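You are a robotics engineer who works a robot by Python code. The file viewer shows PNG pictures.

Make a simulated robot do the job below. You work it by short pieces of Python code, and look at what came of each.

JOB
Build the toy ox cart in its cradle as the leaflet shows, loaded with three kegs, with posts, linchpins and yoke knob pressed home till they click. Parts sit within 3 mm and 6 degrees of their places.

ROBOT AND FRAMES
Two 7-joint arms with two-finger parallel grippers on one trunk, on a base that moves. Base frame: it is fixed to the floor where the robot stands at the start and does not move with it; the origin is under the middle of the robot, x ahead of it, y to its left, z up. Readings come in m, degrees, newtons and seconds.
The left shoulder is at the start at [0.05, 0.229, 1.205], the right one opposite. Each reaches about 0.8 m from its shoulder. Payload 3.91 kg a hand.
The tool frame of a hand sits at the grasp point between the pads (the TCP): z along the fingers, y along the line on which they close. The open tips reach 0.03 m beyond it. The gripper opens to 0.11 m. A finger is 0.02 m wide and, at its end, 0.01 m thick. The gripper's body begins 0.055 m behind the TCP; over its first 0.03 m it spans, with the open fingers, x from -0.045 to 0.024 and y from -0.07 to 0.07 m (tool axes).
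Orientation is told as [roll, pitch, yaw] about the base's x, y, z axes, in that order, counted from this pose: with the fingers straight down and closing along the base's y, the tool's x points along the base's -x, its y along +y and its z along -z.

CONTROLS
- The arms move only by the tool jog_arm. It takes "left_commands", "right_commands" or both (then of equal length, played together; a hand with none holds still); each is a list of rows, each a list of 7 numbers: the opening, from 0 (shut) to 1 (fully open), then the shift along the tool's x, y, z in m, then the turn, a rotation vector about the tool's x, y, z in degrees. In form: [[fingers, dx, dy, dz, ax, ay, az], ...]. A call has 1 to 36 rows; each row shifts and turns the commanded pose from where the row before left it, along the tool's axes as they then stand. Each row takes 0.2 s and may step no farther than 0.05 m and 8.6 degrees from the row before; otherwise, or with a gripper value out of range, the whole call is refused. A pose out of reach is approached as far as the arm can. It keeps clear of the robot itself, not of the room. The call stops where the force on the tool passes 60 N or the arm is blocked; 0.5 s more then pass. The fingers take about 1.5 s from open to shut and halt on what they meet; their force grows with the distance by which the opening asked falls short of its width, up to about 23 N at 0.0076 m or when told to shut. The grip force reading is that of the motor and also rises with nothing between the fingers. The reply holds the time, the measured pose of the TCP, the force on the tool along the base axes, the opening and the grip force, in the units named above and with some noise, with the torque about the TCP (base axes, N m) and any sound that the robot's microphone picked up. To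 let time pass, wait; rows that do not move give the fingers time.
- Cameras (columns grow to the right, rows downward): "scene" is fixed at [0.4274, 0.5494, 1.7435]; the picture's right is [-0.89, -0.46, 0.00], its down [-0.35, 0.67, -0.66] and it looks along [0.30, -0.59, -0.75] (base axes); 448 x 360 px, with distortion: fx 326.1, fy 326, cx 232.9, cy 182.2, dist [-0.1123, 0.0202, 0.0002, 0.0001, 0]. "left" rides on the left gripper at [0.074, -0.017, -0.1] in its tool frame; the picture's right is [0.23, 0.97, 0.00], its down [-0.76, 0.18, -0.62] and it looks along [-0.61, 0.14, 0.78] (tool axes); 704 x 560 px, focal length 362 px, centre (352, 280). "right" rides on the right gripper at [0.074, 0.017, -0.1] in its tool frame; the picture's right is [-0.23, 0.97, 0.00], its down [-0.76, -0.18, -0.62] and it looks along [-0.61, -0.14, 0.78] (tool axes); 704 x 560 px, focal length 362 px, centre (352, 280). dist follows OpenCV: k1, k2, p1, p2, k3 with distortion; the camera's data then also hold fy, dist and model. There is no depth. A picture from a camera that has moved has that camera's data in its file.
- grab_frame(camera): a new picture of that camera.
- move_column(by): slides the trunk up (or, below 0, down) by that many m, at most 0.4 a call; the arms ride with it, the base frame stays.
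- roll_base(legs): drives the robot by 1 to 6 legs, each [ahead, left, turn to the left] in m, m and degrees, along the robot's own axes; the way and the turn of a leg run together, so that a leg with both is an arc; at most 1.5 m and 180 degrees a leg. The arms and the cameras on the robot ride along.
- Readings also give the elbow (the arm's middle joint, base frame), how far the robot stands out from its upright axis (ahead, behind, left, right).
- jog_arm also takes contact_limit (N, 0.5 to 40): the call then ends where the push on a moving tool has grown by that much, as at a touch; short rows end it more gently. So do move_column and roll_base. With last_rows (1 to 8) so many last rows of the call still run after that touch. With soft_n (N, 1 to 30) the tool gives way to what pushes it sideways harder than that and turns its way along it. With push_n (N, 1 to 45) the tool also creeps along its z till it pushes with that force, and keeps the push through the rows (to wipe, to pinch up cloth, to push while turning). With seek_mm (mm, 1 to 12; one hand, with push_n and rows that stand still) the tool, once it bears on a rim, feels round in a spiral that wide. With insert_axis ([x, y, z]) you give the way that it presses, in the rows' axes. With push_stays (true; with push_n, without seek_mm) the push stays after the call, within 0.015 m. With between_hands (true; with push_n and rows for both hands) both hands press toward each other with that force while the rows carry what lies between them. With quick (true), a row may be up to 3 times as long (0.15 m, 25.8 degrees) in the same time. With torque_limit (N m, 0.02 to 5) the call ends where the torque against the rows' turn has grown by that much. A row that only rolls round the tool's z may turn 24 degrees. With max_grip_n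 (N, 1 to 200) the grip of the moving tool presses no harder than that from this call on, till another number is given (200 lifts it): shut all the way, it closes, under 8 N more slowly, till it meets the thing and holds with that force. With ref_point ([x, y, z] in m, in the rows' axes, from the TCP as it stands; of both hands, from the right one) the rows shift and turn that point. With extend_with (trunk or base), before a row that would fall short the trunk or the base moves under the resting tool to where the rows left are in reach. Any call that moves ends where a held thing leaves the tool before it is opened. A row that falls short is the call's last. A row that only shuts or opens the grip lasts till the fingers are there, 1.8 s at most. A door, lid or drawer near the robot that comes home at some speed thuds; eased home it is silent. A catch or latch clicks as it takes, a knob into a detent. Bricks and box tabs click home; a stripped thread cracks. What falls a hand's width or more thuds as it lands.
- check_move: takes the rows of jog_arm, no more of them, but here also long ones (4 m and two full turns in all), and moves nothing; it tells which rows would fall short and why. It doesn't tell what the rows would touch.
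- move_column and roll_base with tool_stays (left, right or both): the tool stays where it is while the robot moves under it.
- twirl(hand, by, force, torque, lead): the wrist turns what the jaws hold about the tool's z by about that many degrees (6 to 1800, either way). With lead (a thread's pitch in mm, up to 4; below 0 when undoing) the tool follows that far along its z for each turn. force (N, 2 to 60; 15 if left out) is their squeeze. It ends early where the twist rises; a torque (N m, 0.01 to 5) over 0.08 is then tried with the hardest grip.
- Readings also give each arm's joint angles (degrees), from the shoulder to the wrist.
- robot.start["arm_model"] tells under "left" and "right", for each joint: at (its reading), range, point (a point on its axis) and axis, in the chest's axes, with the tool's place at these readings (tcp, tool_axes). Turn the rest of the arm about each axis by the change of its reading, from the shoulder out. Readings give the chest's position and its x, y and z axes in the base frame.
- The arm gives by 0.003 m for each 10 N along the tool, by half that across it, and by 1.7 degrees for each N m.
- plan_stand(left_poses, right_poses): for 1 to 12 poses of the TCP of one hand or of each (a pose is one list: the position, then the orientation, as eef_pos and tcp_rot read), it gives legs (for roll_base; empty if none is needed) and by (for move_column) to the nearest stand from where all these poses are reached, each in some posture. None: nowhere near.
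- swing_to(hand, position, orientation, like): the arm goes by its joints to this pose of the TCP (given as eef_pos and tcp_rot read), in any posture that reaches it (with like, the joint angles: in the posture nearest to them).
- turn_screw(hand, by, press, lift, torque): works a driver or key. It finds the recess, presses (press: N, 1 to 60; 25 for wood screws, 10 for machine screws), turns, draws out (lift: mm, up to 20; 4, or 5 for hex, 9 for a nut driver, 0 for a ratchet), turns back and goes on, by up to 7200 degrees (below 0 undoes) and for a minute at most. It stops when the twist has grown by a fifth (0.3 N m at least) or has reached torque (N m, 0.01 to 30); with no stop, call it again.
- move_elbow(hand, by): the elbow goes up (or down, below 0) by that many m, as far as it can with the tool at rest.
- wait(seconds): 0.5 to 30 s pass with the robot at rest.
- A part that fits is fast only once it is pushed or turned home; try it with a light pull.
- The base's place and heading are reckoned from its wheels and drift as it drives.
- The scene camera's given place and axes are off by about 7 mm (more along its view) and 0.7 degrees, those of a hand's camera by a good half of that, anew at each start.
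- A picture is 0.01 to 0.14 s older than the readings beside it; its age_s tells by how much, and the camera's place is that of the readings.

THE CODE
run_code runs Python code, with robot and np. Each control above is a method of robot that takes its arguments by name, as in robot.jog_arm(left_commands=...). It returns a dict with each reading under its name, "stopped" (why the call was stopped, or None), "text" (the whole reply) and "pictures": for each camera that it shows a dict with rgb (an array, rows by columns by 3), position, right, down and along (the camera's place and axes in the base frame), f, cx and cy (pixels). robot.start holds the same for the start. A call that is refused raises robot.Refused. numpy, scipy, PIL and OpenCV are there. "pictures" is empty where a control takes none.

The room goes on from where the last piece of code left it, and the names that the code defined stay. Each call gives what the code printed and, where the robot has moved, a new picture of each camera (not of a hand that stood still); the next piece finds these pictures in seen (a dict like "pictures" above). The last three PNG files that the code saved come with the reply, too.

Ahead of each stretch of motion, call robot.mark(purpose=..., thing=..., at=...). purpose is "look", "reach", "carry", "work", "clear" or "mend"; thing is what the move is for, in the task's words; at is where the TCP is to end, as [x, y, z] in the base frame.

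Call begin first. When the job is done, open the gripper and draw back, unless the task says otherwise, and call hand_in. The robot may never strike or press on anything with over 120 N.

Request:
begin()

```text
The code runs in /workdir/runs/start0.
time: 0.0
left_eef_pos: [0.416, -0.0008, 1.2277]
left_tcp_rot: [0.1, 0.0, 0.0]
left_ft_force: [0.6, 0.0, -0.3]
left_ft_torque: [-0.07, -0.05, 0.04]
left_gripper_width: 0.1098
left_finger_force: 0.1
left_joint angles: [116.0, 12.1, -84.4, 83.3, -65.4, 103.2, -104.7]
left_elbow: [0.3264, 0.2752, 1.3372]
right_eef_pos: [0.3641, -0.3722, 1.2418]
right_tcp_rot: [0.0, 0.0, 0.0]
right_ft_force: [0.0, -0.3, 0.4]
right_ft_torque: [-0.01, 0.01, 0.0]
right_gripper_width: 0.1098
right_finger_force: 0.1
right_joint angles: [-6.5, 124.1, 25.3, 102.6, -53.0, 97.0, -155.3]
right_elbow: [0.0897, -0.4823, 1.3821]
trunk travel left (down, up): [-0.425, 0.078]
robot x, y, heading: [0.0013, -0.0009, 0.3]
stands out: [0.462, 0.295, 0.335, 0.554]
chest position: [0.0003, -0.0002, 1.2059]
chest axes: [[1.0, 0.0, 0.0], [0.0, 1.0, 0.0], [0.0, 0.0, 1.0]]
at 0 s; pictures: scene, right, left
```

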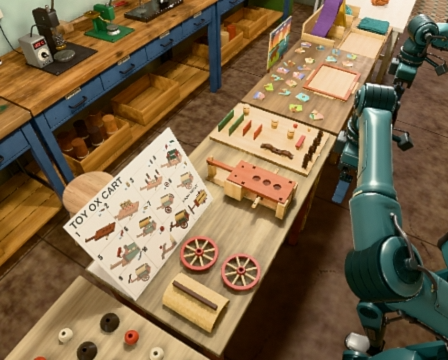

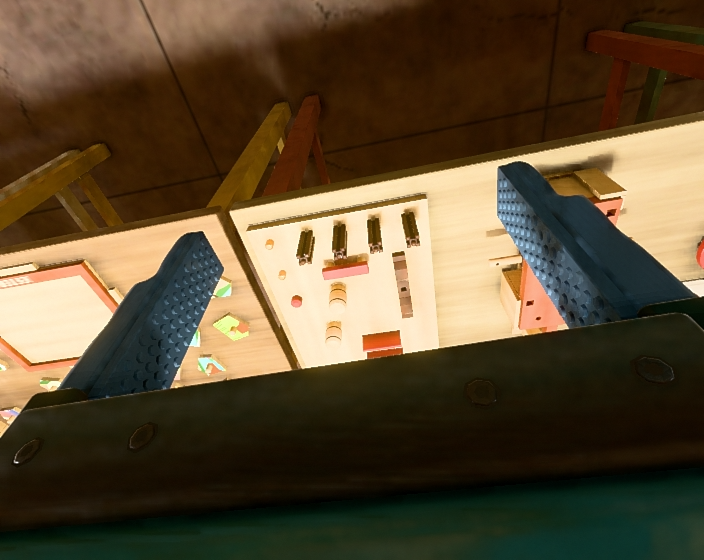

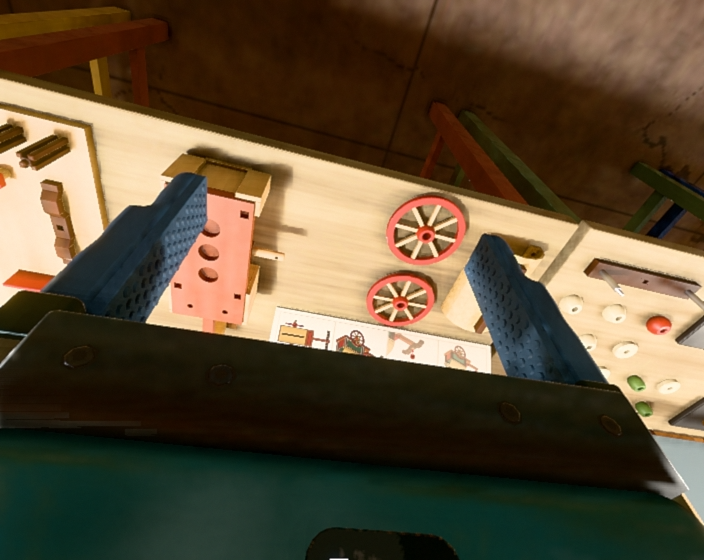

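```python
from PIL import Image
import cv2, json
print(robot.start.keys())
for k,v in robot.start['pictures'].items():
    print(k,{a:(b if a!='rgb' else b.shape) for a,b in v.items()})
print(robot.start['arm_model'])
def save(img,name,box=None,s=1):
    im=Image.fromarray(img)
    if box: im=im.crop(box)
    im=im.resize((int(im.width*s),int(im.height*s)),Image.LANCZOS)
    im.save(name)
P=robot.start['pictures']
save(P['scene']['rgb'],'a.png',(50,110,230,310),6)
save(P['scene']['rgb'],'b.png',(150,90,340,340),5)
```

```text
dict_keys(['stopped', 'text', 'time', 'left_eef_pos', 'left_tcp_rot', 'left_ft_force', 'left_ft_torque', 'left_gripper_width', 'left_finger_force', 'left_joint angles', 'left_elbow', 'right_eef_pos', 'right_tcp_rot', 'right_ft_force', 'right_ft_torque', 'right_gripper_width', 'right_finger_force', 'right_joint angles', 'right_elbow', 'trunk travel left (down, up)', 'robot x, y, heading', 'stands out', 'chest position', 'chest axes', 'pictures', 'arm_model'])
scene {'position': array([0.4274, 0.5494, 1.7435]), 'right': array([-0.8878, -0.4602,  0.    ]), 'down': array([-0.3456,  0.6667, -0.6603]), 'along': array([ 0.3039, -0.5862, -0.751 ]), 'f': 326.1, 'cx': 232.9, 'cy': 182.2, 'fy': 326.0, 'dist': array([-1.123e-01,  2.020e-02,  2.000e-04,  1.000e-04,  0.000e+00]), 'model': 'radial', 'age_s': 0.079, 'rgb': (360, 448, 3)}
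right {'position': array([ 0.2904, -0.3533,  1.341 ]), 'right': array([2.274e-01, 9.738e-01, 9.000e-04]), 'down': array([ 0.7612, -0.1782,  0.6235]), 'along': array([ 0.6074, -0.1412, -0.7817]), 'f': 361.9, 'cx': 352.0, 'cy': 280.0, 'age_s': 0.076, 'rgb': (560, 704, 3)}
left {'position': array([ 0.3431, -0.0191,  1.3291]), 'right': array([-2.268e-01,  9.740e-01,  5.000e-04]), 'down': array([0.7606, 0.1768, 0.6246]), 'along': array([ 0.6082,  0.142 , -0.781 ]), 'f': 361.9, 'cx': 352.0, 'cy': 280.0, 'age_s': 0.104, 'rgb': (560, 704, 3)}
{'left': {'at': [116.0, 12.15, -84.43, 83.31, -65.44, 103.15, -104.69], 'range': [[-66.0, 170.0], [-23.0, 147.0], [-147.0, 147.0], [2.0, 144.0], [-164.0, 164.0], [-115.0, 115.0], [-172.0, 172.0]], 'point': [[0.05, 0.1646, 0.0], [0.05, 0.229, 0.0], [0.1317, 0.2486, 0.0399], [0.3253, 0.2748, 0.1364], [0.3661, 0.1908, 0.1664], [0.4166, -0.0013, 0.2129], [0.4166, -0.0013, 0.1579]], 'axis': [[0.0, -1.0, 0.0], [-0.4384, 0.0, 0.8988], [-0.8787, -0.2105, -0.4286], [0.4547, -0.0948, -0.8856], [-0.2472, 0.9418, -0.2277], [0.9673, 0.2538, 0.0], [-0.0001, 0.0002, 1.0]], 'slides': [False, False, False, False, False, False, False], 'tcp': [0.4166, -0.0014, 0.0229], 'tool_axes': [[-1.0, -0.0003, -0.0001], [-0.0003, 1.0, -0.0002], [0.0001, -0.0002, -1.0]]}, 'right': {'at': [-6.5, 124.06, 25.28, 102.62, -52.96, 96.95, -155.33], 'range': [[-66.0, 170.0], [-23.0, 147.0], [-147.0, 147.0], [2.0, 144.0], [-164.0, 164.0], [-115.0, 115.0], [-172.0, 172.0]], 'point': [[0.05, -0.1646, 0.0], [0.05, -0.229, 0.0], [0.0559, -0.306, 0.0518], [0.0884, -0.481, 0.1775], [0.1804, -0.4564, 0.2011], [0.3644, -0.3718, 0.2259], [0.3644, -0.3718, 0.1709]], 'axis': [[0.0, -1.0, 0.0], [-0.9936, 0.0, 0.1133], [0.0634, -0.8284, 0.5565], [-0.3394, 0.5064, 0.7927], [0.9019, 0.4144, 0.1214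], [-0.4176, 0.9086, 0.0005], [0.0002, 0.0006, -1.0]], 'slides': [False, False, False, False, False, False, False], 'tcp': [0.3644, -0.3717, 0.0359], 'tool_axes': [[-1.0, -0.0002, -0.0002], [-0.0002, 1.0, 0.0006], [0.0002, 0.0006, -1.0]]}}
at 0 s; pictures: a.png, b.png
```

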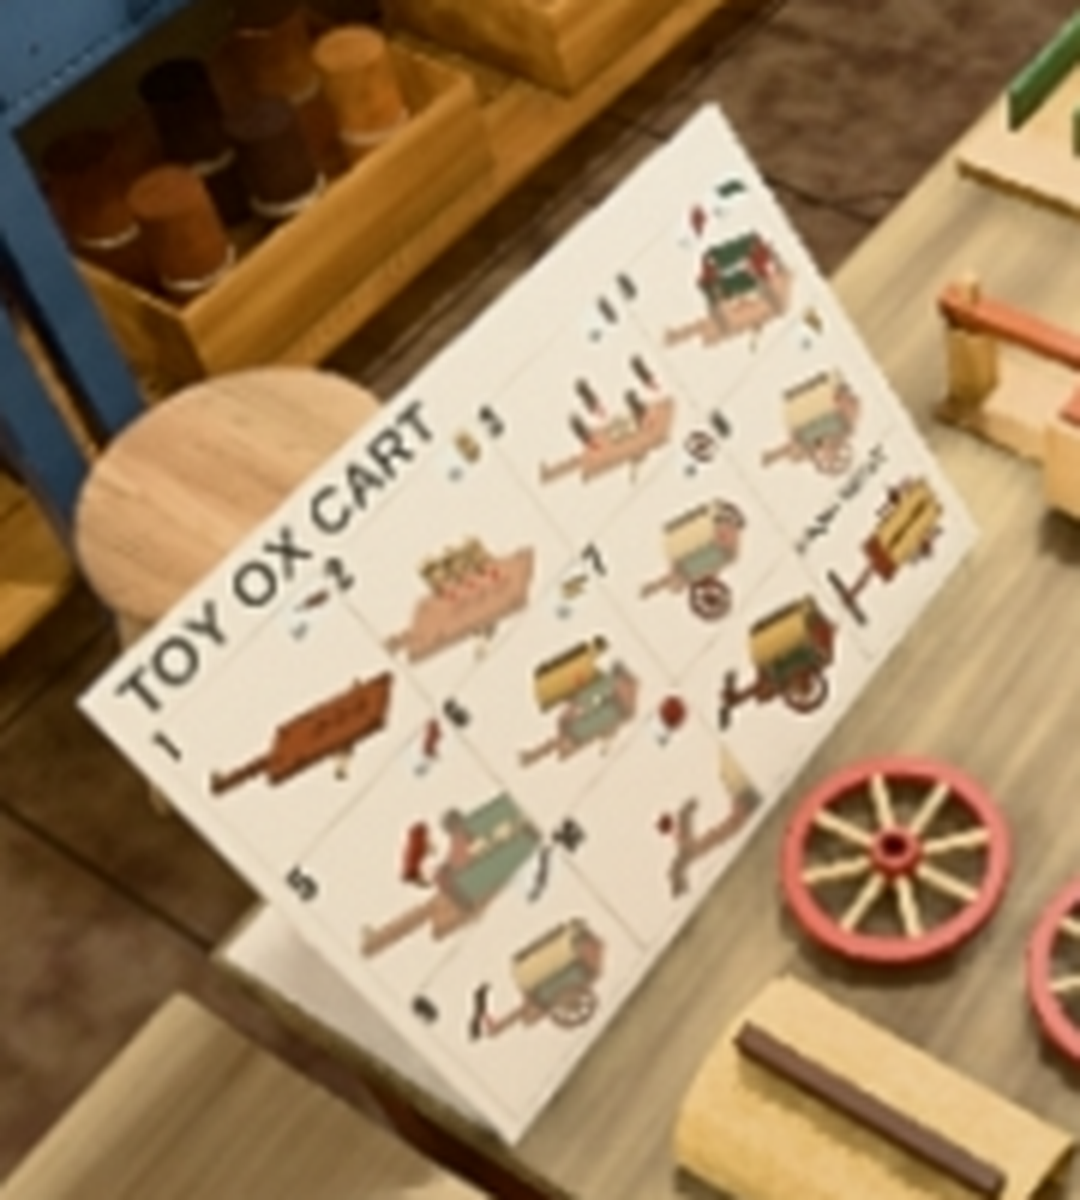

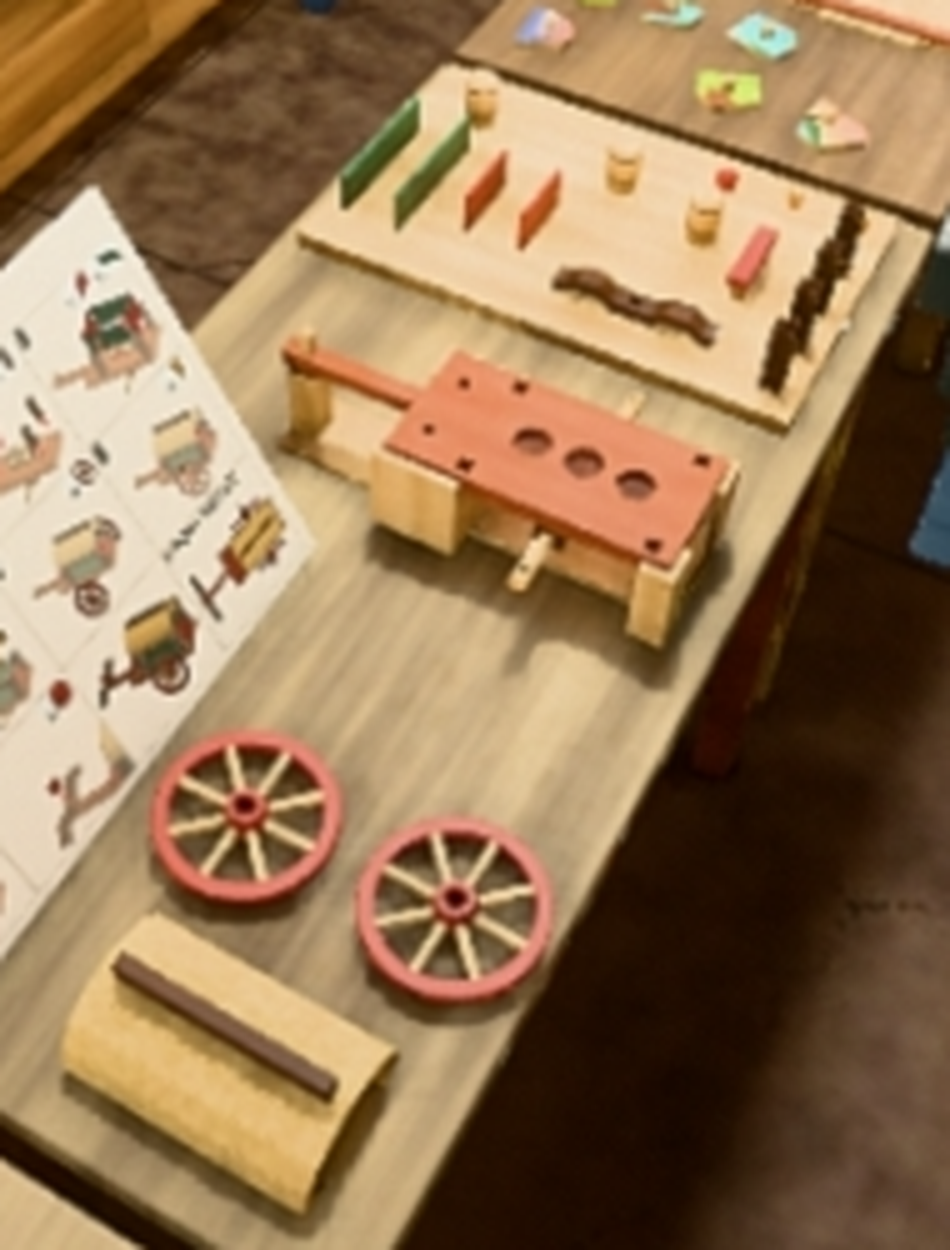

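```python
from scipy.spatial.transform import Rotation as Rot
from scipy.optimize import least_squares
np.set_printoptions(precision=4,suppress=True,linewidth=160)
def camR(c):
    R=np.array([c['right'],c['down'],c['along']],float).T
    u,s,vt=np.linalg.svd(R); return u@vt
def ray(c,uv):
    uv=np.array(uv,float)
    if 'dist' in c and c.get('dist') is not None:
        K=np.array([[c['f'],0,c['cx']],[0,c.get('fy',c['f']),c['cy']],[0,0,1]])
        n=cv2.undistortPointsIter(uv.reshape(1,1,2),K,np.array(c['dist']),None,None,(3,50,1e-10)).ravel()
    else: n=(uv-[c['cx'],c['cy']])/c['f']
    d=camR(c)@np.array([n[0],n[1],1.]); return d/np.linalg.norm(d)
def proj(c,P):
    P=np.atleast_2d(np.array(P,float)); q=(P-np.array(c['position']))@camR(c)
    n=q[:,:2]/q[:,2:3]
    if 'dist' in c and c.get('dist') is not None:
        k1,k2,p1,p2,k3=c['dist']; r2=(n**2).sum(1,keepdims=True); x=n[:,:1];y=n[:,1:]
        n=n*(1+k1*r2+k2*r2**2+k3*r2**3)+np.hstack([2*p1*x*y+p2*(r2+2*x*x),p1*(r2+2*y*y)+2*p2*x*y])
    o=n*[c['f'],c.get('fy',c['f'])]+[c['cx'],c['cy']]
    return o[0] if len(o)==1 else o
def onz(c,uv,z):
    d=ray(c,uv);p=np.array(c['position']); return p+d*(z-p[2])/d[2]
def tri(obs):
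    A=np.zeros((3,3));b=np.zeros(3)
    for c,uv in obs:
        d=ray(c,uv);M=np.eye(3)-np.outer(d,d);A+=M;b+=M@np.array(c['position'])
    X=np.linalg.solve(A,b)
    return X,[np.round(proj(c,X)-uv,1) for c,uv in obs]
def grab(cam,n=1):
    ims=[]
    for i in range(n):
        r=robot.grab_frame(camera=cam); c=r['pictures'][cam]; ims.append(c['rgb'].astype(float))
    c=dict(c); c['rgb']=np.clip(np.mean(ims,0)+.5,0,255).astype(np.uint8); return c
def zoom(c,name,box,s,grid=20,pts=None,gam=1):
    img=c['rgb'] if isinstance(c,dict) else c
    if gam!=1: img=(255*(img/255.)**gam).astype(np.uint8)
    x0,y0,x1,y1=box
    im=np.array(Image.fromarray(img).crop(box).resize((int((x1-x0)*s),int((y1-y0)*s)),Image.BICUBIC)).copy()
    if grid:
        for x in range((x0//grid+1)*grid,x1,grid):
            X=int((x-x0+.5)*s); cv2.line(im,(X,0),(X,10),(0,255,255),1); cv2.putText(im,str(x),(X-12,22),0,.4,(0,255,255),1)
        for y in range((y0//grid+1)*grid,y1,grid):
            Y=int((y-y0+.5)*s); cv2.line(im,(0,Y),(10,Y),(0,255,255),1); cv2.putText(im,str(y),(12,Y+4),0,.4,(0,255,255),1)
        for x in range((x0//grid+1)*grid,x1,grid):
            for y in range((y0//grid+1)*grid,y1,grid):
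                cv2.circle(im,(int((x-x0+.5)*s),int((y-y0+.5)*s)),1,(0,255,255),-1)
    if pts is not None:
        for p in np.atleast_2d(pts):
            cv2.drawMarker(im,(int((p[0]-x0+.5)*s),int((p[1]-y0+.5)*s)),(0,0,255),cv2.MARKER_CROSS,9,1)
    Image.fromarray(im).save(name)
S0=grab('scene',10);L0=grab('left',6);R0=grab('right',6)
zoom(S0,'a.png',(195,95,335,225),8,10)
zoom(L0,'b.png',(0,90,300,350),4)
zoom(R0,'c.png',(220,170,460,380),5)
```

```text
at 0 s; pictures: a.png, b.png, c.png
```

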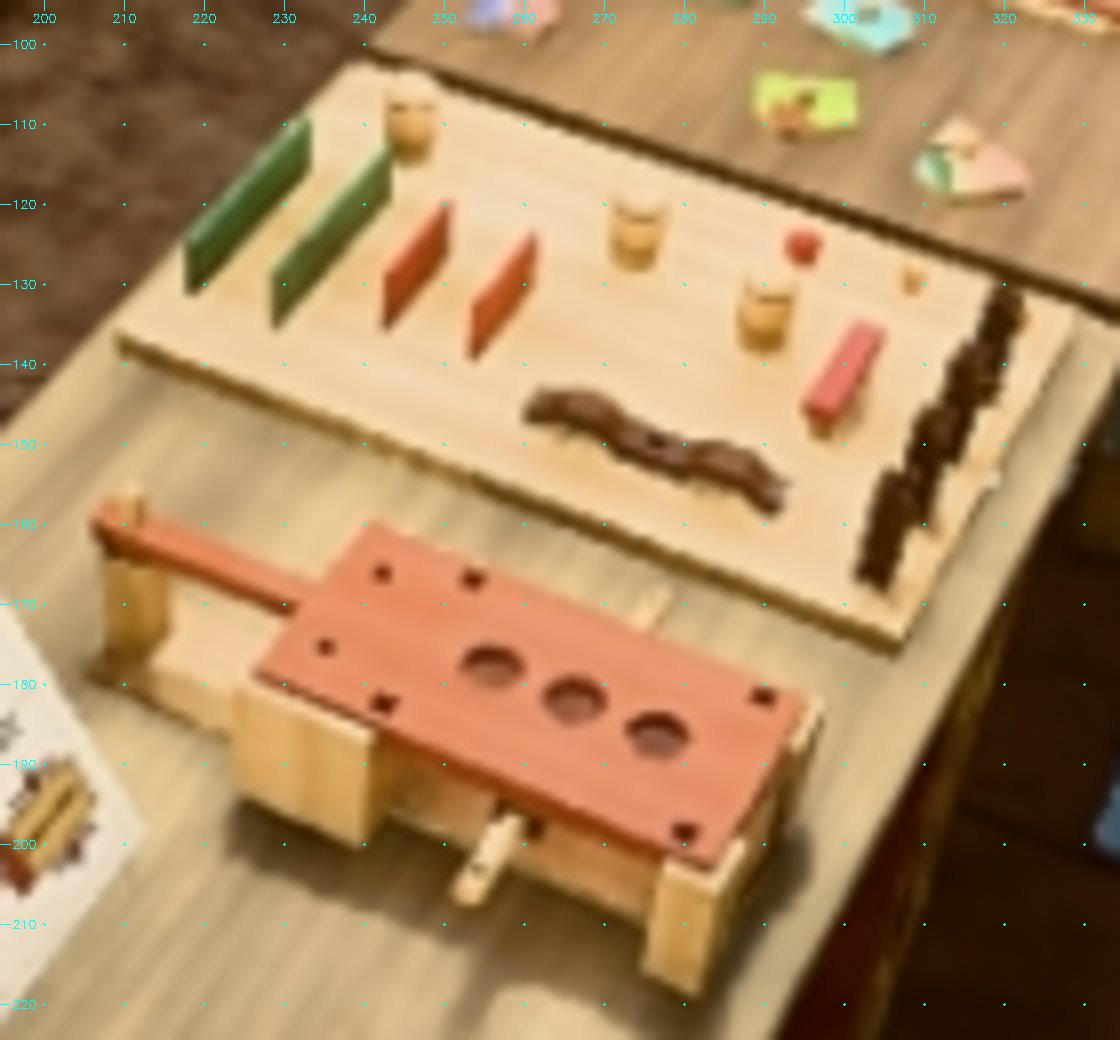

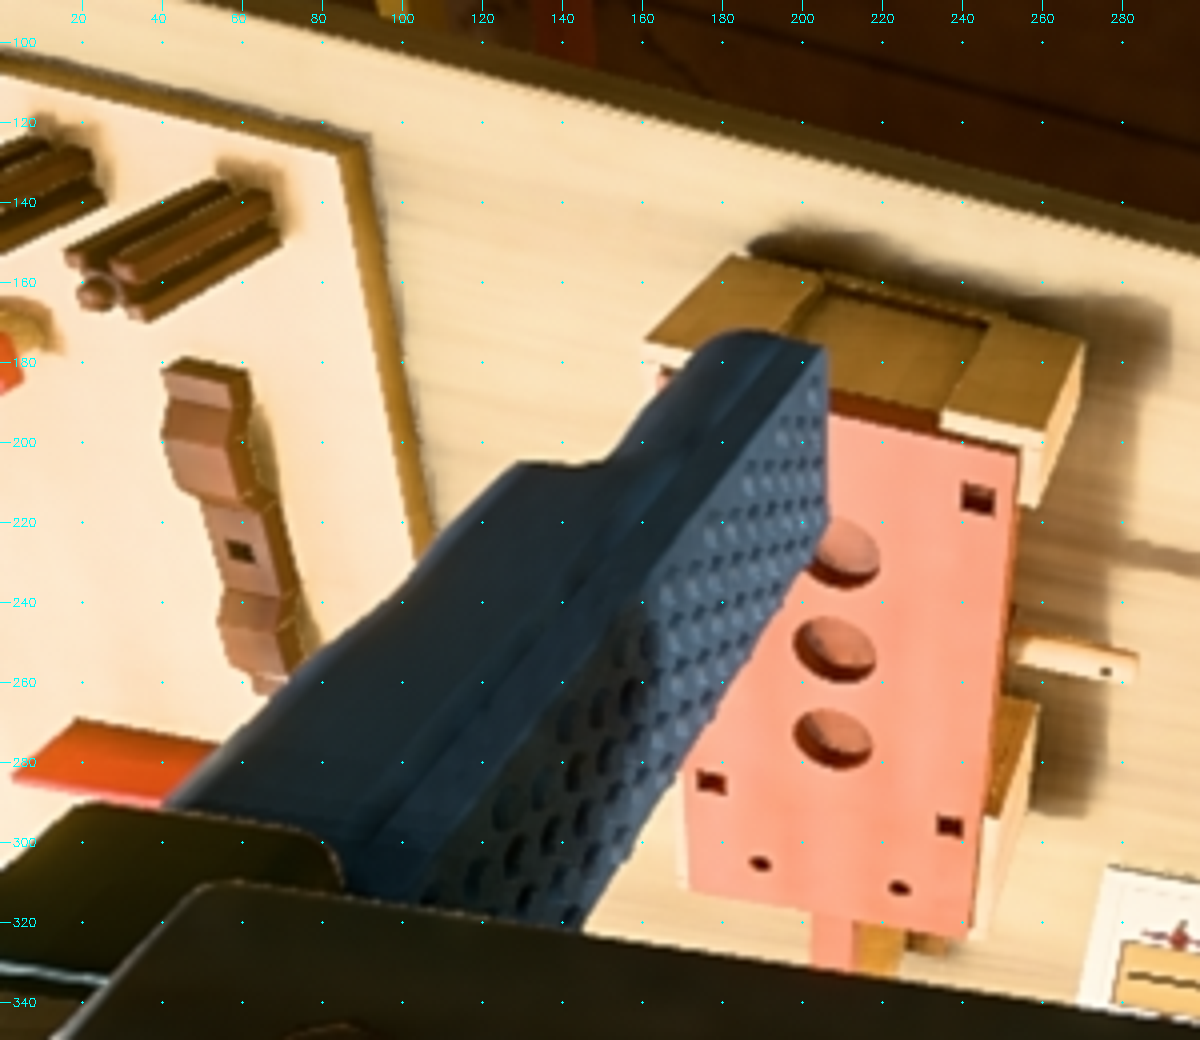

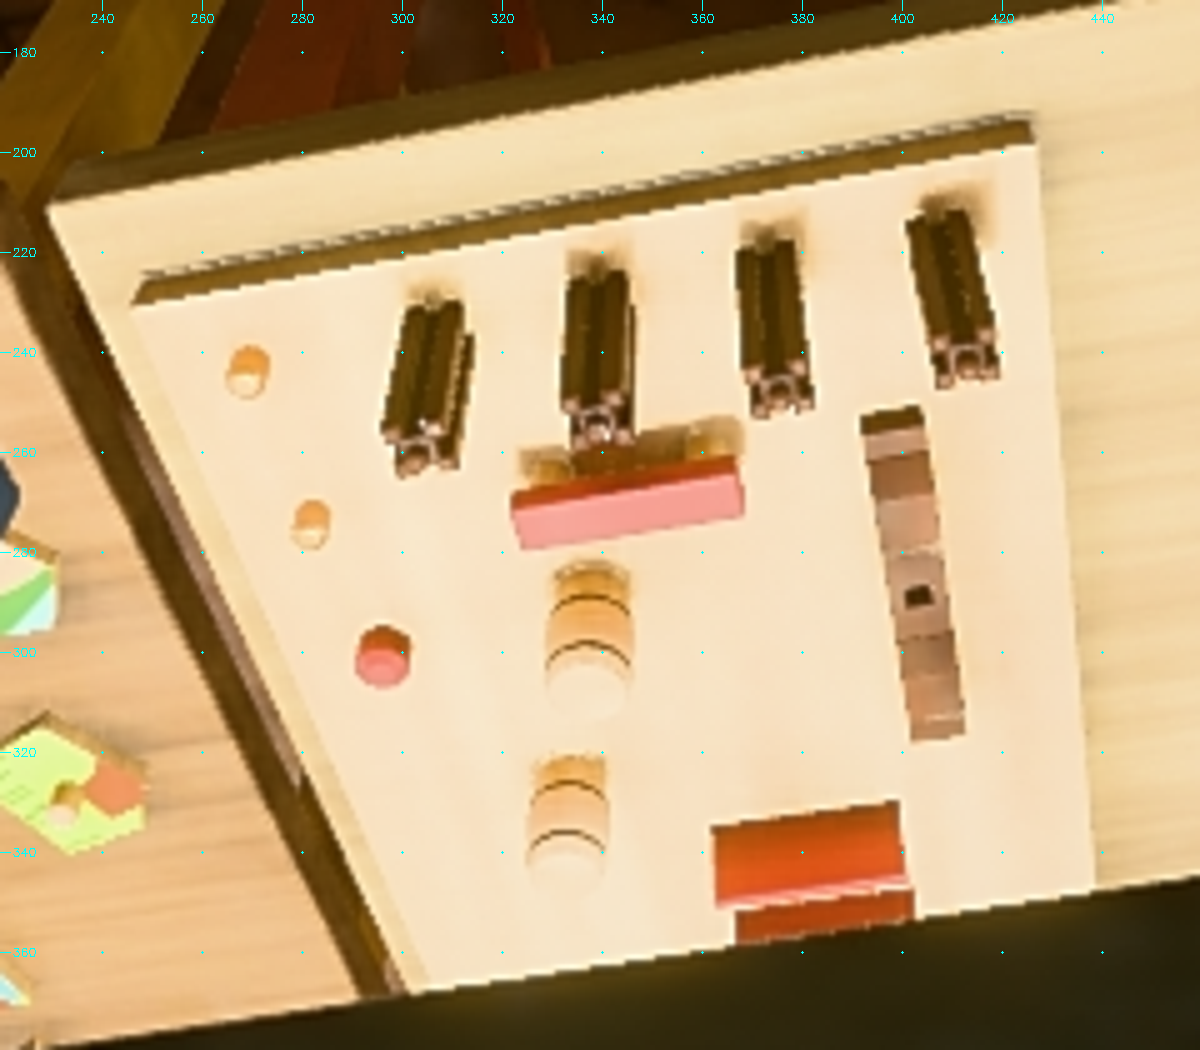

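```python
print('yoke hole',tri([(R0,(403.2,288.6)),(L0,(59.5,227.2))]),tri([(R0,(403.2,288.6)),(L0,(59.5,227.2)),(S0,(276.7,149.7))]))
for n,l,s in [('rearL',(244,214.3),(280,198.5)),('frontL',(237,296),(242.4,182.3)),('frontR',(177.3,285),(253.5,167)),('seatL',(224.3,311.3),(235.2,175.4)),('seatR',(189.3,305.2),(242.3,166)),('keg2',(208,251.8),(266.3,181.8)),('keg3',(207.6,274),(256,177.7)),('axleL',(275.8,257),(254.2,203))]:
    print(n,tri([(L0,l),(S0,s)]))
print('traycorner',tri([(R0,(426.5,198.5)),(L0,(84.3,128.3))]))
print('post1 top',tri([(R0,(412.5,242.5)),(L0,(23.5,162.5))]))
print('wheel1',tri([(L0,(426,234)),(S0,(241,270))]))
print('wheel2',tri([(L0,(399,304)),(S0,(199,251))]))
zoom(L0,'a.png',(260,180,560,380),4)
zoom(S0,'b.png',(55,120,225,310),6,10)
zoom(R0,'c.png',(460,140,704,350),4)
```

```text
yoke hole (array([ 0.6848, -0.3581,  0.8859]), [array([0.2, 1.9]), array([ 0.7, -2.2])]) (array([ 0.7001, -0.3626,  0.8711]), [array([-2.2,  3.4]), array([6.5, 1. ]), array([1.6, 0.3])])
rearL (array([ 0.5931, -0.1035,  0.9156]), [array([-0.7,  0.8]), array([0.2, 0.4])])
frontL (array([ 0.7311, -0.1062,  0.9207]), [array([-0.4,  0.4]), array([0.1, 0.3])])
frontR (array([ 0.7302, -0.1921,  0.9179]), [array([ 0.2, -0.2]), array([-0. , -0.1])])
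seatL (array([ 0.7676, -0.1242,  0.9201]), [array([-0.2,  0.1]), array([0. , 0.1])])
seatR (array([ 0.7664, -0.1763,  0.9198]), [array([ 0.1, -0.1]), array([-0., -0.])])
keg2 (array([ 0.6618, -0.1486,  0.9167]), [array([-0.5,  0.5]), array([0.1, 0.3])])
keg3 (array([ 0.7006, -0.1493,  0.9174]), [array([-0.3,  0.3]), array([0. , 0.2])])
axleL (array([ 0.6637, -0.0592,  0.8994]), [array([-1. ,  1.2]), array([0.3, 0.6])])
traycorner (array([ 0.5392, -0.303 ,  0.8731]), [array([0.1, 2.5]), array([ 0.5, -2.9])])
post1 top (array([ 0.5641, -0.3344,  0.9385]), [array([0.2, 2.7]), array([ 0.7, -3.2])])
wheel1 (array([0.6024, 0.1546, 0.8575]), [array([-1.6,  2.3]), array([0.9, 1.1])])
wheel2 (array([0.7455, 0.158 , 0.8598]), [array([-0.9,  1.2]), array([0.4, 0.8])])
at 0 s; pictures: a.png, b.png, c.png
```

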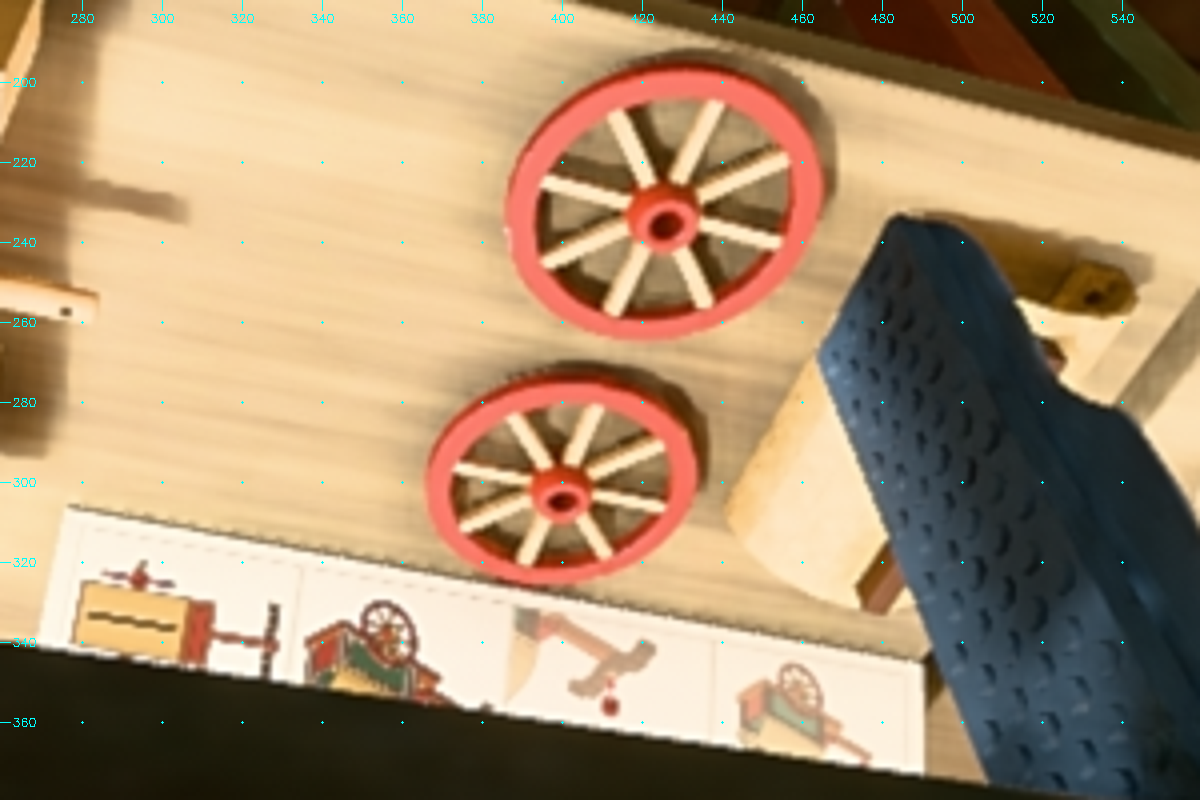

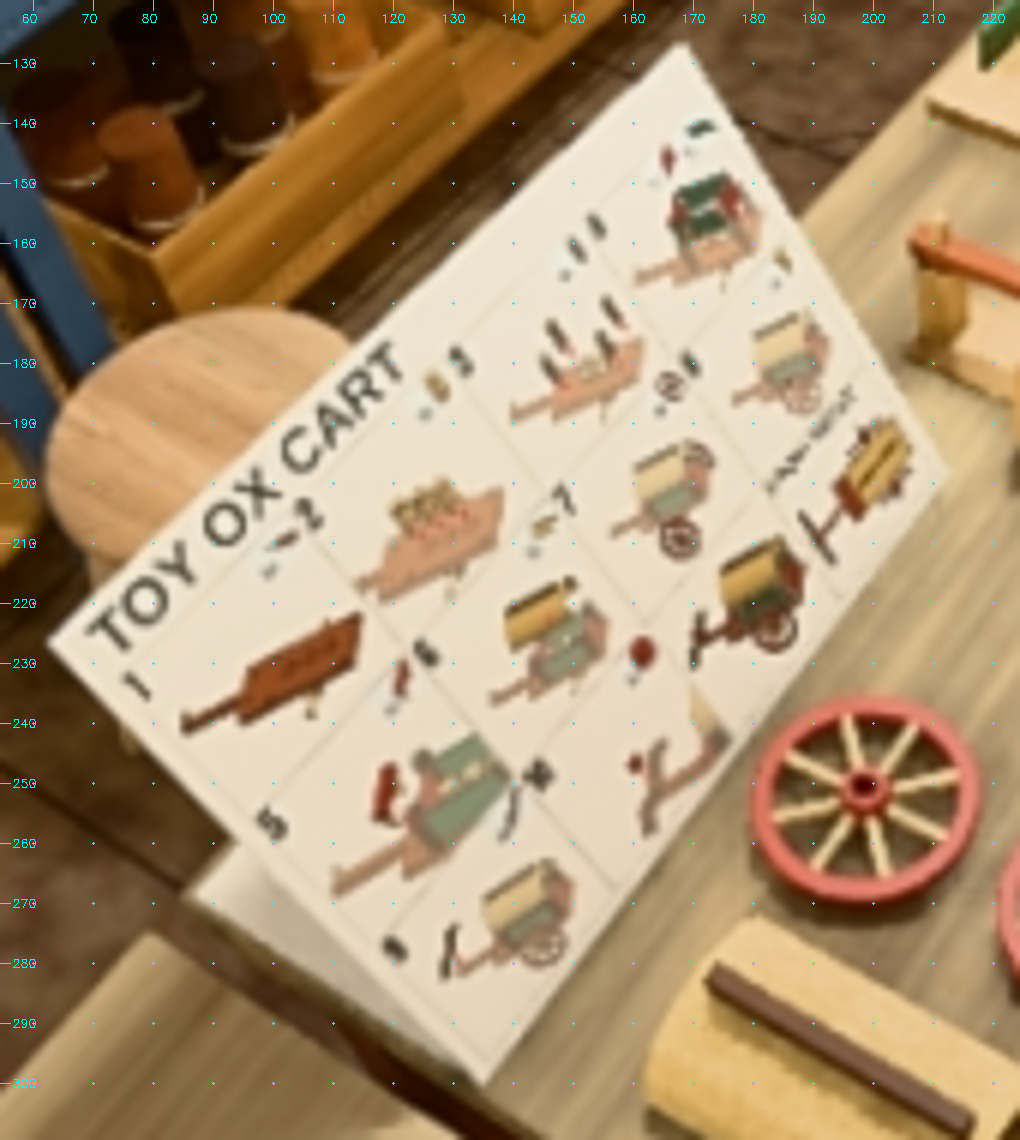

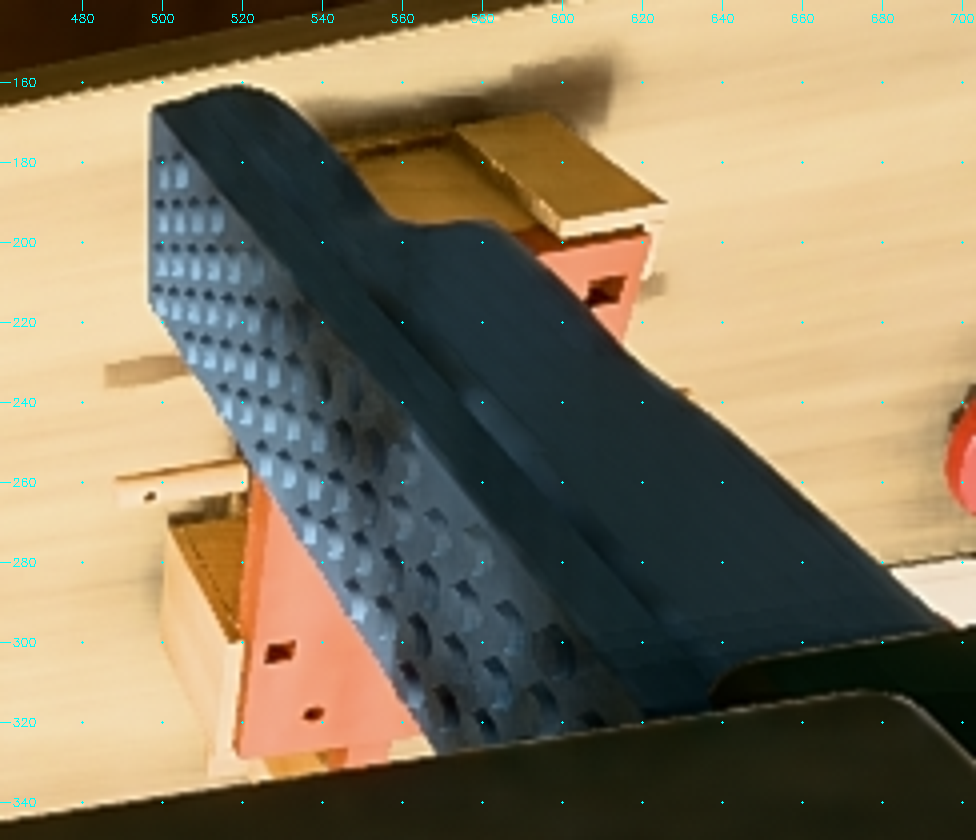

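```python
zt=0.838
for n,uv,z in [('leaf bl',(135,300),zt),('leaf br',(212.5,199),zt),('g1a',(218,131.3),.85),('g1b',(233.3,115),.85),('g2a',(229,135.5),.85),('g2b',(243.3,119),.85),('r1a',(242.6,135.7),.85),('r1b',(251,126),.85),('r2a',(253.6,139.5),.85),('r2b',(261.7,129.5),.85),('keg far',(245.7,112.5),.85),('keg mid',(273.7,126),.85),('keg near',(289.5,136),.85),('knob',(295,125.5),.86),('pin',(308.3,129.5),.86),('pole peg',(211,159.5),.917),('tray c',(209,136.5),.85),('tray c',(306.5,174),.85),('tray c',(329,134),.85),('tray c',(239,102.5),.85),('roofbar a',(174,282),.9),('roofbar b',(216,306),.9),('leafback',(86,269),zt)]:
    print(n,onz(S0,uv,z))
for uv in [(0,72),(300,146),(580,219)]: print('edge',onz(L0,uv,zt))
# leaflet top corners: same y as the bottom corners
for uv,b in [((62,226.5),(135,300)),((168,126.5),(212.5,199))]:
    y=onz(S0,b,zt)[1]; d=ray(S0,uv);p=S0['position']; print(p+d*(y-p[1])/d[1])
r=robot.plan_stand(right_poses=[[0.9,-0.42,0.9,0,0,90],[0.56,-0.34,0.91,0,0,0],[0.56,-0.5,0.91,0,0,0],[0.6,-0.1,0.98,0,0,0],[0.89,-0.15,0.95,0,0,0],[0.9,-0.52,0.89,0,0,0]],left_poses=[[0.6,0.15,0.88,0,0,0],[0.75,0.15,0.88,0,0,0],[0.68,0.3,0.9,0,0,0],[0.66,-0.15,1.05,0,0,0]])
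print(r['text'] if 'text' in r else r)
```

```text
leaf bl [0.8359 0.3698 0.838 ]
leaf br [ 0.8215 -0.0539  0.838 ]
g1a [ 0.9775 -0.3744  0.85  ]
g1b [ 0.972  -0.5051  0.85  ]
g2a [ 0.9233 -0.3717  0.85  ]
g2b [ 0.9195 -0.4997  0.85  ]
r1a [ 0.8722 -0.3968  0.85  ]
r1b [ 0.8684 -0.4711  0.85  ]
r2a [ 0.8212 -0.3962  0.85  ]
r2b [ 0.8177 -0.4709  0.85  ]
keg far [ 0.9308 -0.5475  0.85  ]
keg mid [ 0.7813 -0.5169  0.85  ]
keg near [ 0.697  -0.4865  0.85  ]
knob [ 0.6974 -0.5512  0.86  ]
pin [ 0.6377 -0.5526  0.86  ]
pole peg [ 0.8819 -0.1561  0.917 ]
tray c [ 0.9945 -0.3278  0.85  ]
tray c [ 0.5626 -0.3116  0.85  ]
tray c [ 0.5518 -0.5787  0.85  ]
tray c [ 0.9927 -0.6031  0.85  ]
roofbar a [0.7444 0.2892 0.9   ]
roofbar b [0.6096 0.294  0.9   ]
leafback [1.0312 0.3658 0.838 ]
edge [ 0.5117 -0.4096  0.838 ]
edge [ 0.5173 -0.0499  0.838 ]
edge [0.53   0.3832 0.838 ]
[0.9718 0.3698 1.12  ]
[ 0.9641 -0.0539  1.1119]
legs: [[0.3, -0.15, 0.0], [0.0, 0.0, 15.0]]
by: -0.3
at 0 s; pictures: scene
```

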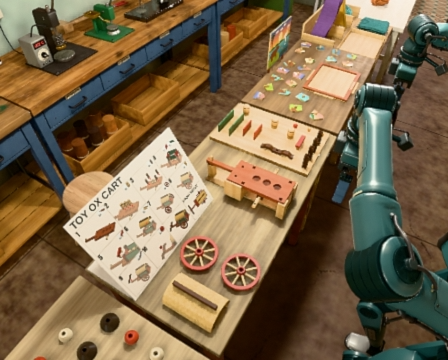

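```python
zoom(S0,'a.png',(250,150,448,360),5,20,gam=0.6)
for z in (0,0.1,0.2,0.3,0.5,0.8): print(z,onz(S0,(355,345),z))
print('leg',onz(S0,(292,243),0))
zoom(L0,'b.png',(0,0,704,330),1.7,40,gam=0.55)
zoom(R0,'c.png',(0,0,704,330),1.7,40,gam=0.55)
for c,uv in [(L0,(160,28)),(L0,(438,105)),(L0,(470,115)),(R0,(312,98)),(R0,(280,103)),(R0,(590,40)),(R0,(632,28))]: print(onz(c,uv,0))
```

```text
0 [ 0.0706 -0.116   0.    ]
0.1 [ 0.0911 -0.0779  0.1   ]
0.2 [ 0.1116 -0.0397  0.2   ]
0.3 [ 0.132  -0.0015  0.3   ]
0.5 [0.173  0.0748 0.5   ]
0.8 [0.2343 0.1893 0.8   ]
leg [ 0.5805 -0.5364 -0.    ]
[ 0.5604 -0.5632 -0.    ]
[0.572  0.3343 0.    ]
[0.5769 0.4536 0.    ]
[ 0.5346 -0.5481  0.    ]
[ 0.5247 -0.6589  0.    ]
[0.5734 0.3398 0.    ]
[0.5699 0.4592 0.    ]
at 0 s; pictures: a.png, b.png, c.png
```

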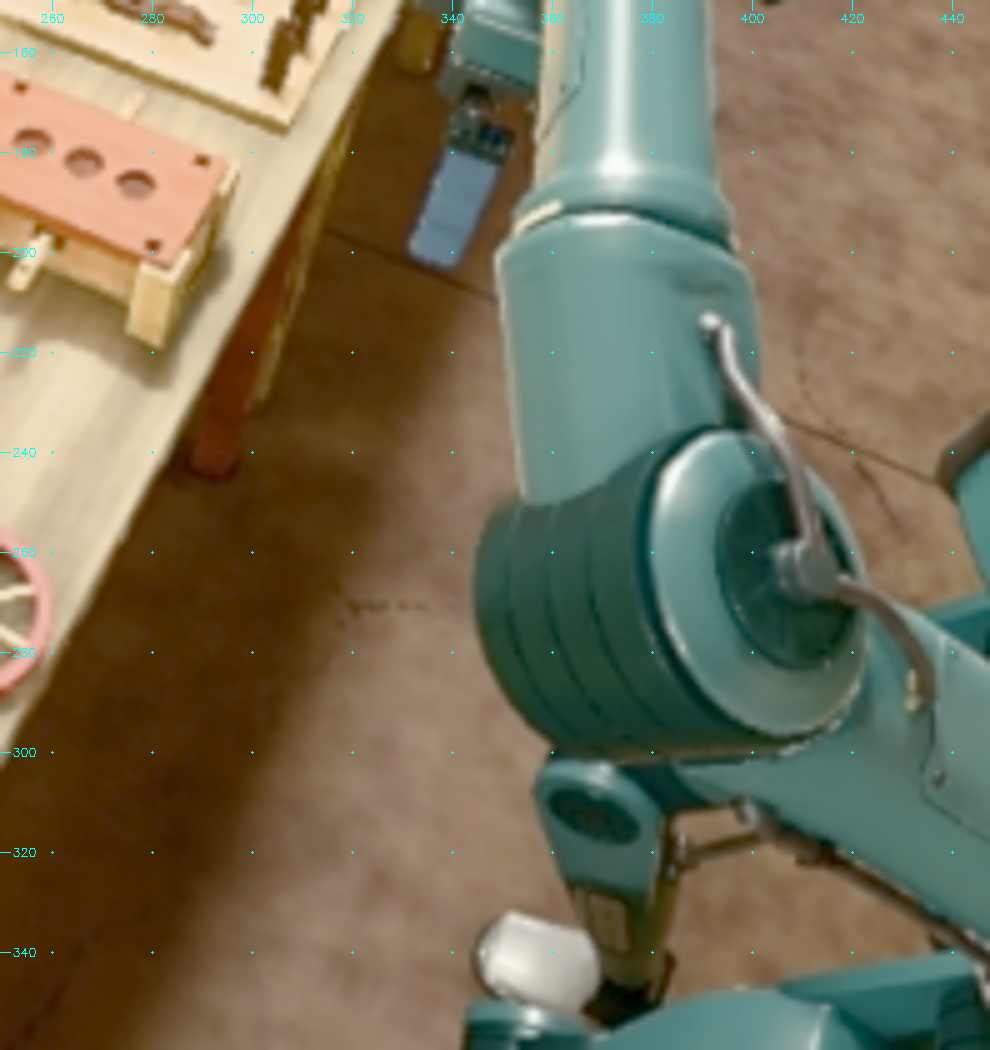

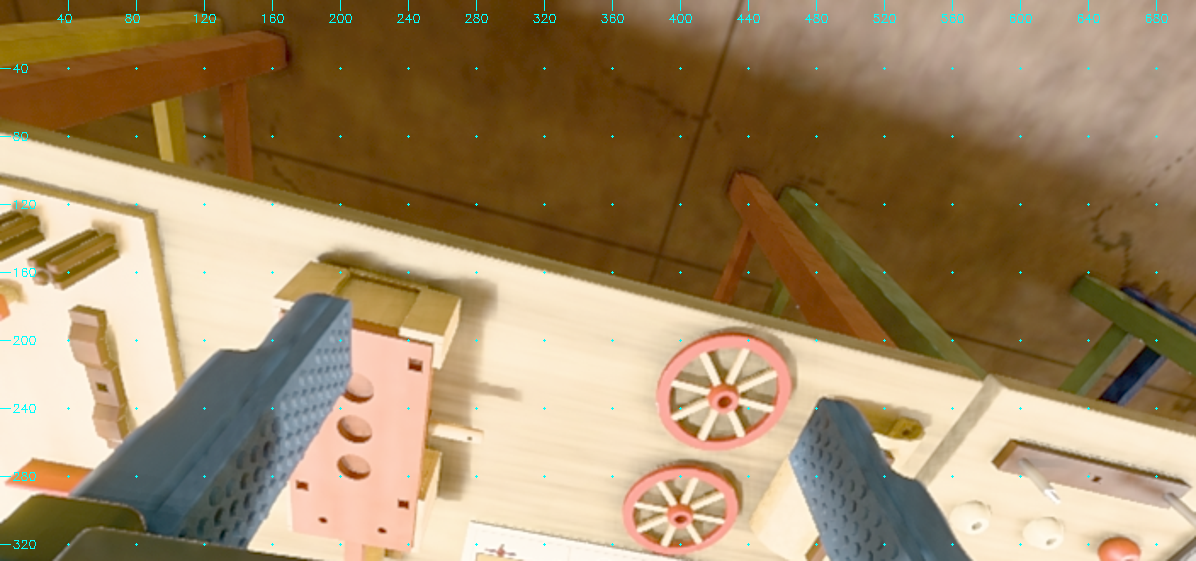

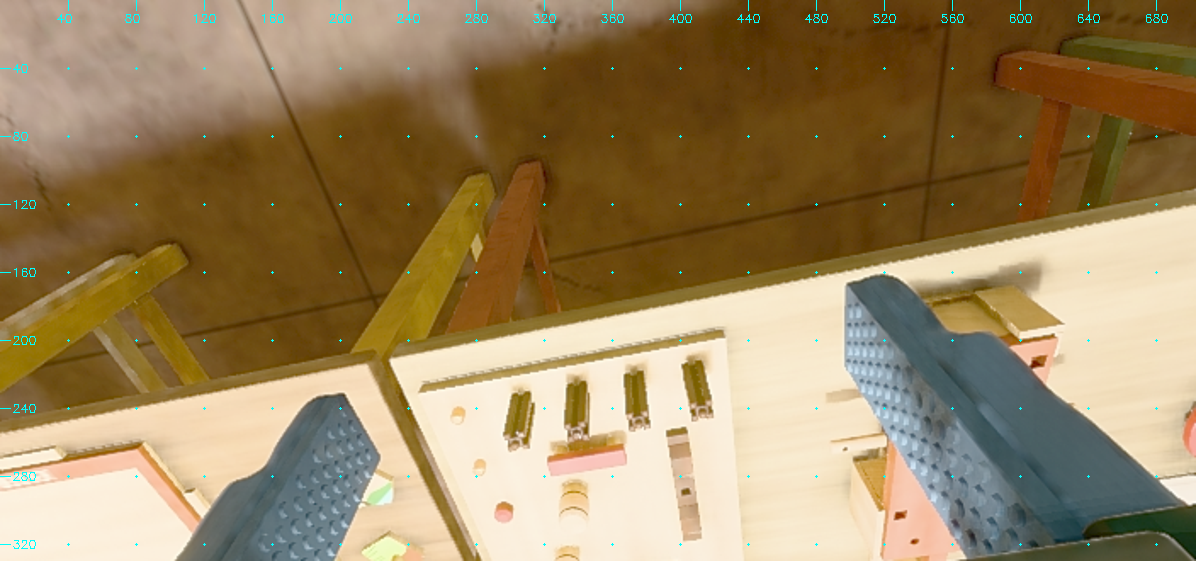

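```python
AM=robot.start['arm_model']
R00=np.diag([-1.,1,-1])
def rpy2R(rpy): return Rot.from_euler('xyz',rpy,degrees=True).as_matrix()@R00
def R2rpy(R): return Rot.from_matrix(R@R00.T).as_euler('xyz',degrees=True)
def fk(hand,q,full=False):
    m=AM[hand]; R=np.eye(3);t=np.zeros(3);pts=[]
    for i in range(7):
        a=np.array(m['axis'][i]);a=a/np.linalg.norm(a);p=np.array(m['point'][i])
        pts.append(R@p+t)
        Ri=Rot.from_rotvec(a*np.radians(q[i]-m['at'][i])).as_matrix()
        t=t+R@(p-Ri@p);R=R@Ri
    P=R@np.array(m['tcp'])+t; RR=R@np.array(m['tool_axes']).T
    return (P,RR,np.array(pts)) if full else (P,RR)
for e in (2,10,20,30,50,100,130,144):
    q=list(AM['right']['at']);q[3]=e;P,RR,pts=fk('right',q,True);print(e,np.linalg.norm(pts[5]-pts[1]))
for poses,lp in [([[0.975,-0.44,0.895,0,0,90]],None),([[0.975,-0.44,0.895,0,0,90],[0.56,-0.34,0.91,0,0,0],[0.56,-0.5,0.91,0,0,0],[0.6,-0.1,0.98,0,0,0],[0.89,-0.15,0.95,0,0,0],[0.93,-0.55,0.89,0,0,0]],[[0.6,0.15,0.88,0,0,0],[0.75,0.15,0.88,0,0,0],[0.68,0.3,0.9,0,0,0],[0.66,-0.15,1.05,0,0,0]]),([[1.05,-0.44,0.895,0,0,90]],None),([[1.1,-0.3,0.895,0,0,90]],[[1.1,0.1,0.895,0,0,0]]),([[1.0,-0.3,0.895,0,0,90]],[[1.0,0.1,0.895,0,0,0]])]:
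    kw=dict(right_poses=poses)
    if lp: kw['left_poses']=lp
    r=robot.plan_stand(**kw);print(r['text'])
```

```text
2 0.610652742202834
10 0.6112128893541222
20 0.607727746456207
30 0.5996186686069571
50 0.5698105285756631
100 0.42284008799626754
130 0.29420559451056555
144 0.2267520821067889
legs: [[0.3, -0.225, 0.0], [0.0, 0.0, 60.0]]
by: 0.0
legs: [[0.3, -0.225, 0.0], [0.0, 0.0, 30.0]]
by: -0.3
legs: [[0.3, -0.3, 0.0], [0.0, 0.0, 60.0]]
by: -0.1
legs: None
by: None
legs: [[0.375, -0.075, 0.0]]
by: -0.1
at 0 s; pictures: scene
```

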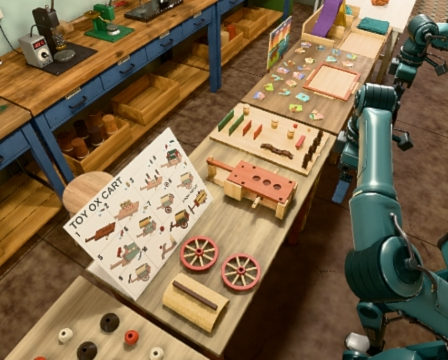

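```python
import pickle, time
from scipy.spatial.transform import Slerp
class St: pass
st=St(); st.last=robot.start; st.open={'left':1.0,'right':1.0}
def upd(r):
    if 'left_eef_pos' in r: st.last=r
    return r
def pose(hand,r=None):
    r=r or st.last
    return np.array(r[hand+'_eef_pos'],float),rpy2R(r[hand+'_tcp_rot'])
def brief(r,hands=('left','right')):
    s='t=%.1f stopped=%s'%(r['time'],r['stopped'])
    for h in hands:
        s+='\n %s p=%s rot=%s F=%s T=%s w=%s g=%s q=%s'%(h,r[h+'_eef_pos'],r[h+'_tcp_rot'],r[h+'_ft_force'],r[h+'_ft_torque'],r[h+'_gripper_width'],r[h+'_finger_force'],r[h+'_joint angles'])
    known=('time','left_','right_','trunk travel','robot x','stands out','chest ')
    for l in r['text'].split('\n'):
        if not l.startswith(known) and l.strip(): s+='\n | '+l
    s+='\n chest %s base %s'%(r['chest position'],r['robot x, y, heading'])
    print(s)
robot.mark(purpose='reach',thing='kegs',at=[0.594,-0.522,1.242])
r=upd(robot.roll_base(legs=[[0.23,-0.15,0]]))
print(r['text']); print({k:type(v) for k,v in r.items()})
```

```text
time: 2.3
left_eef_pos: [0.6498, -0.1532, 1.2281]
left_tcp_rot: [0.0, 0.0, 0.3]
left_ft_force: [0.5, -0.6, -0.1]
left_ft_torque: [0.01, -0.03, -0.04]
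left_gripper_width: 0.1098
left_finger_force: 0.0
left_joint angles: [116.0, 12.2, -84.4, 83.3, -65.4, 103.1, -104.7]
left_elbow: [0.5585, 0.1225, 1.3412]
right_eef_pos: [0.5984, -0.5241, 1.241]
right_tcp_rot: [-0.1, 0.1, 0.2]
right_ft_force: [0.0, 1.1, 0.1]
right_ft_torque: [0.01, 0.01, 0.02]
right_gripper_width: 0.1098
right_finger_force: 0.0
right_joint angles: [-6.5, 124.1, 25.3, 102.6, -53.0, 96.9, -155.3]
right_elbow: [0.3232, -0.6351, 1.3829]
trunk travel left (down, up): [-0.425, 0.078]
robot x, y, heading: [0.2353, -0.1545, 0.3]
stands out: [0.462, 0.295, 0.334, 0.554]
chest position: [0.233, -0.1534, 1.2058]
chest axes: [[1.0, 0.0039, -0.0005], [-0.0039, 1.0, 0.0004], [0.0005, -0.0004, 1.0]]
{'stopped': <class 'NoneType'>, 'text': <class 'str'>, 'time': <class 'float'>, 'left_eef_pos': <class 'list'>, 'left_tcp_rot': <class 'list'>, 'left_ft_force': <class 'list'>, 'left_ft_torque': <class 'list'>, 'left_gripper_width': <class 'float'>, 'left_finger_force': <class 'float'>, 'left_joint angles': <class 'list'>, 'left_elbow': <class 'list'>, 'right_eef_pos': <class 'list'>, 'right_tcp_rot': <class 'list'>, 'right_ft_force': <class 'list'>, 'right_ft_torque': <class 'list'>, 'right_gripper_width': <class 'float'>, 'right_finger_force': <class 'float'>, 'right_joint angles': <class 'list'>, 'right_elbow': <class 'list'>, 'trunk travel left (down, up)': <class 'list'>, 'robot x, y, heading': <class 'list'>, 'stands out': <class 'list'>, 'chest position': <class 'list'>, 'chest axes': <class 'list'>, 'pictures': <class 'dict'>}
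at 2 s; pictures: scene, right, left
```

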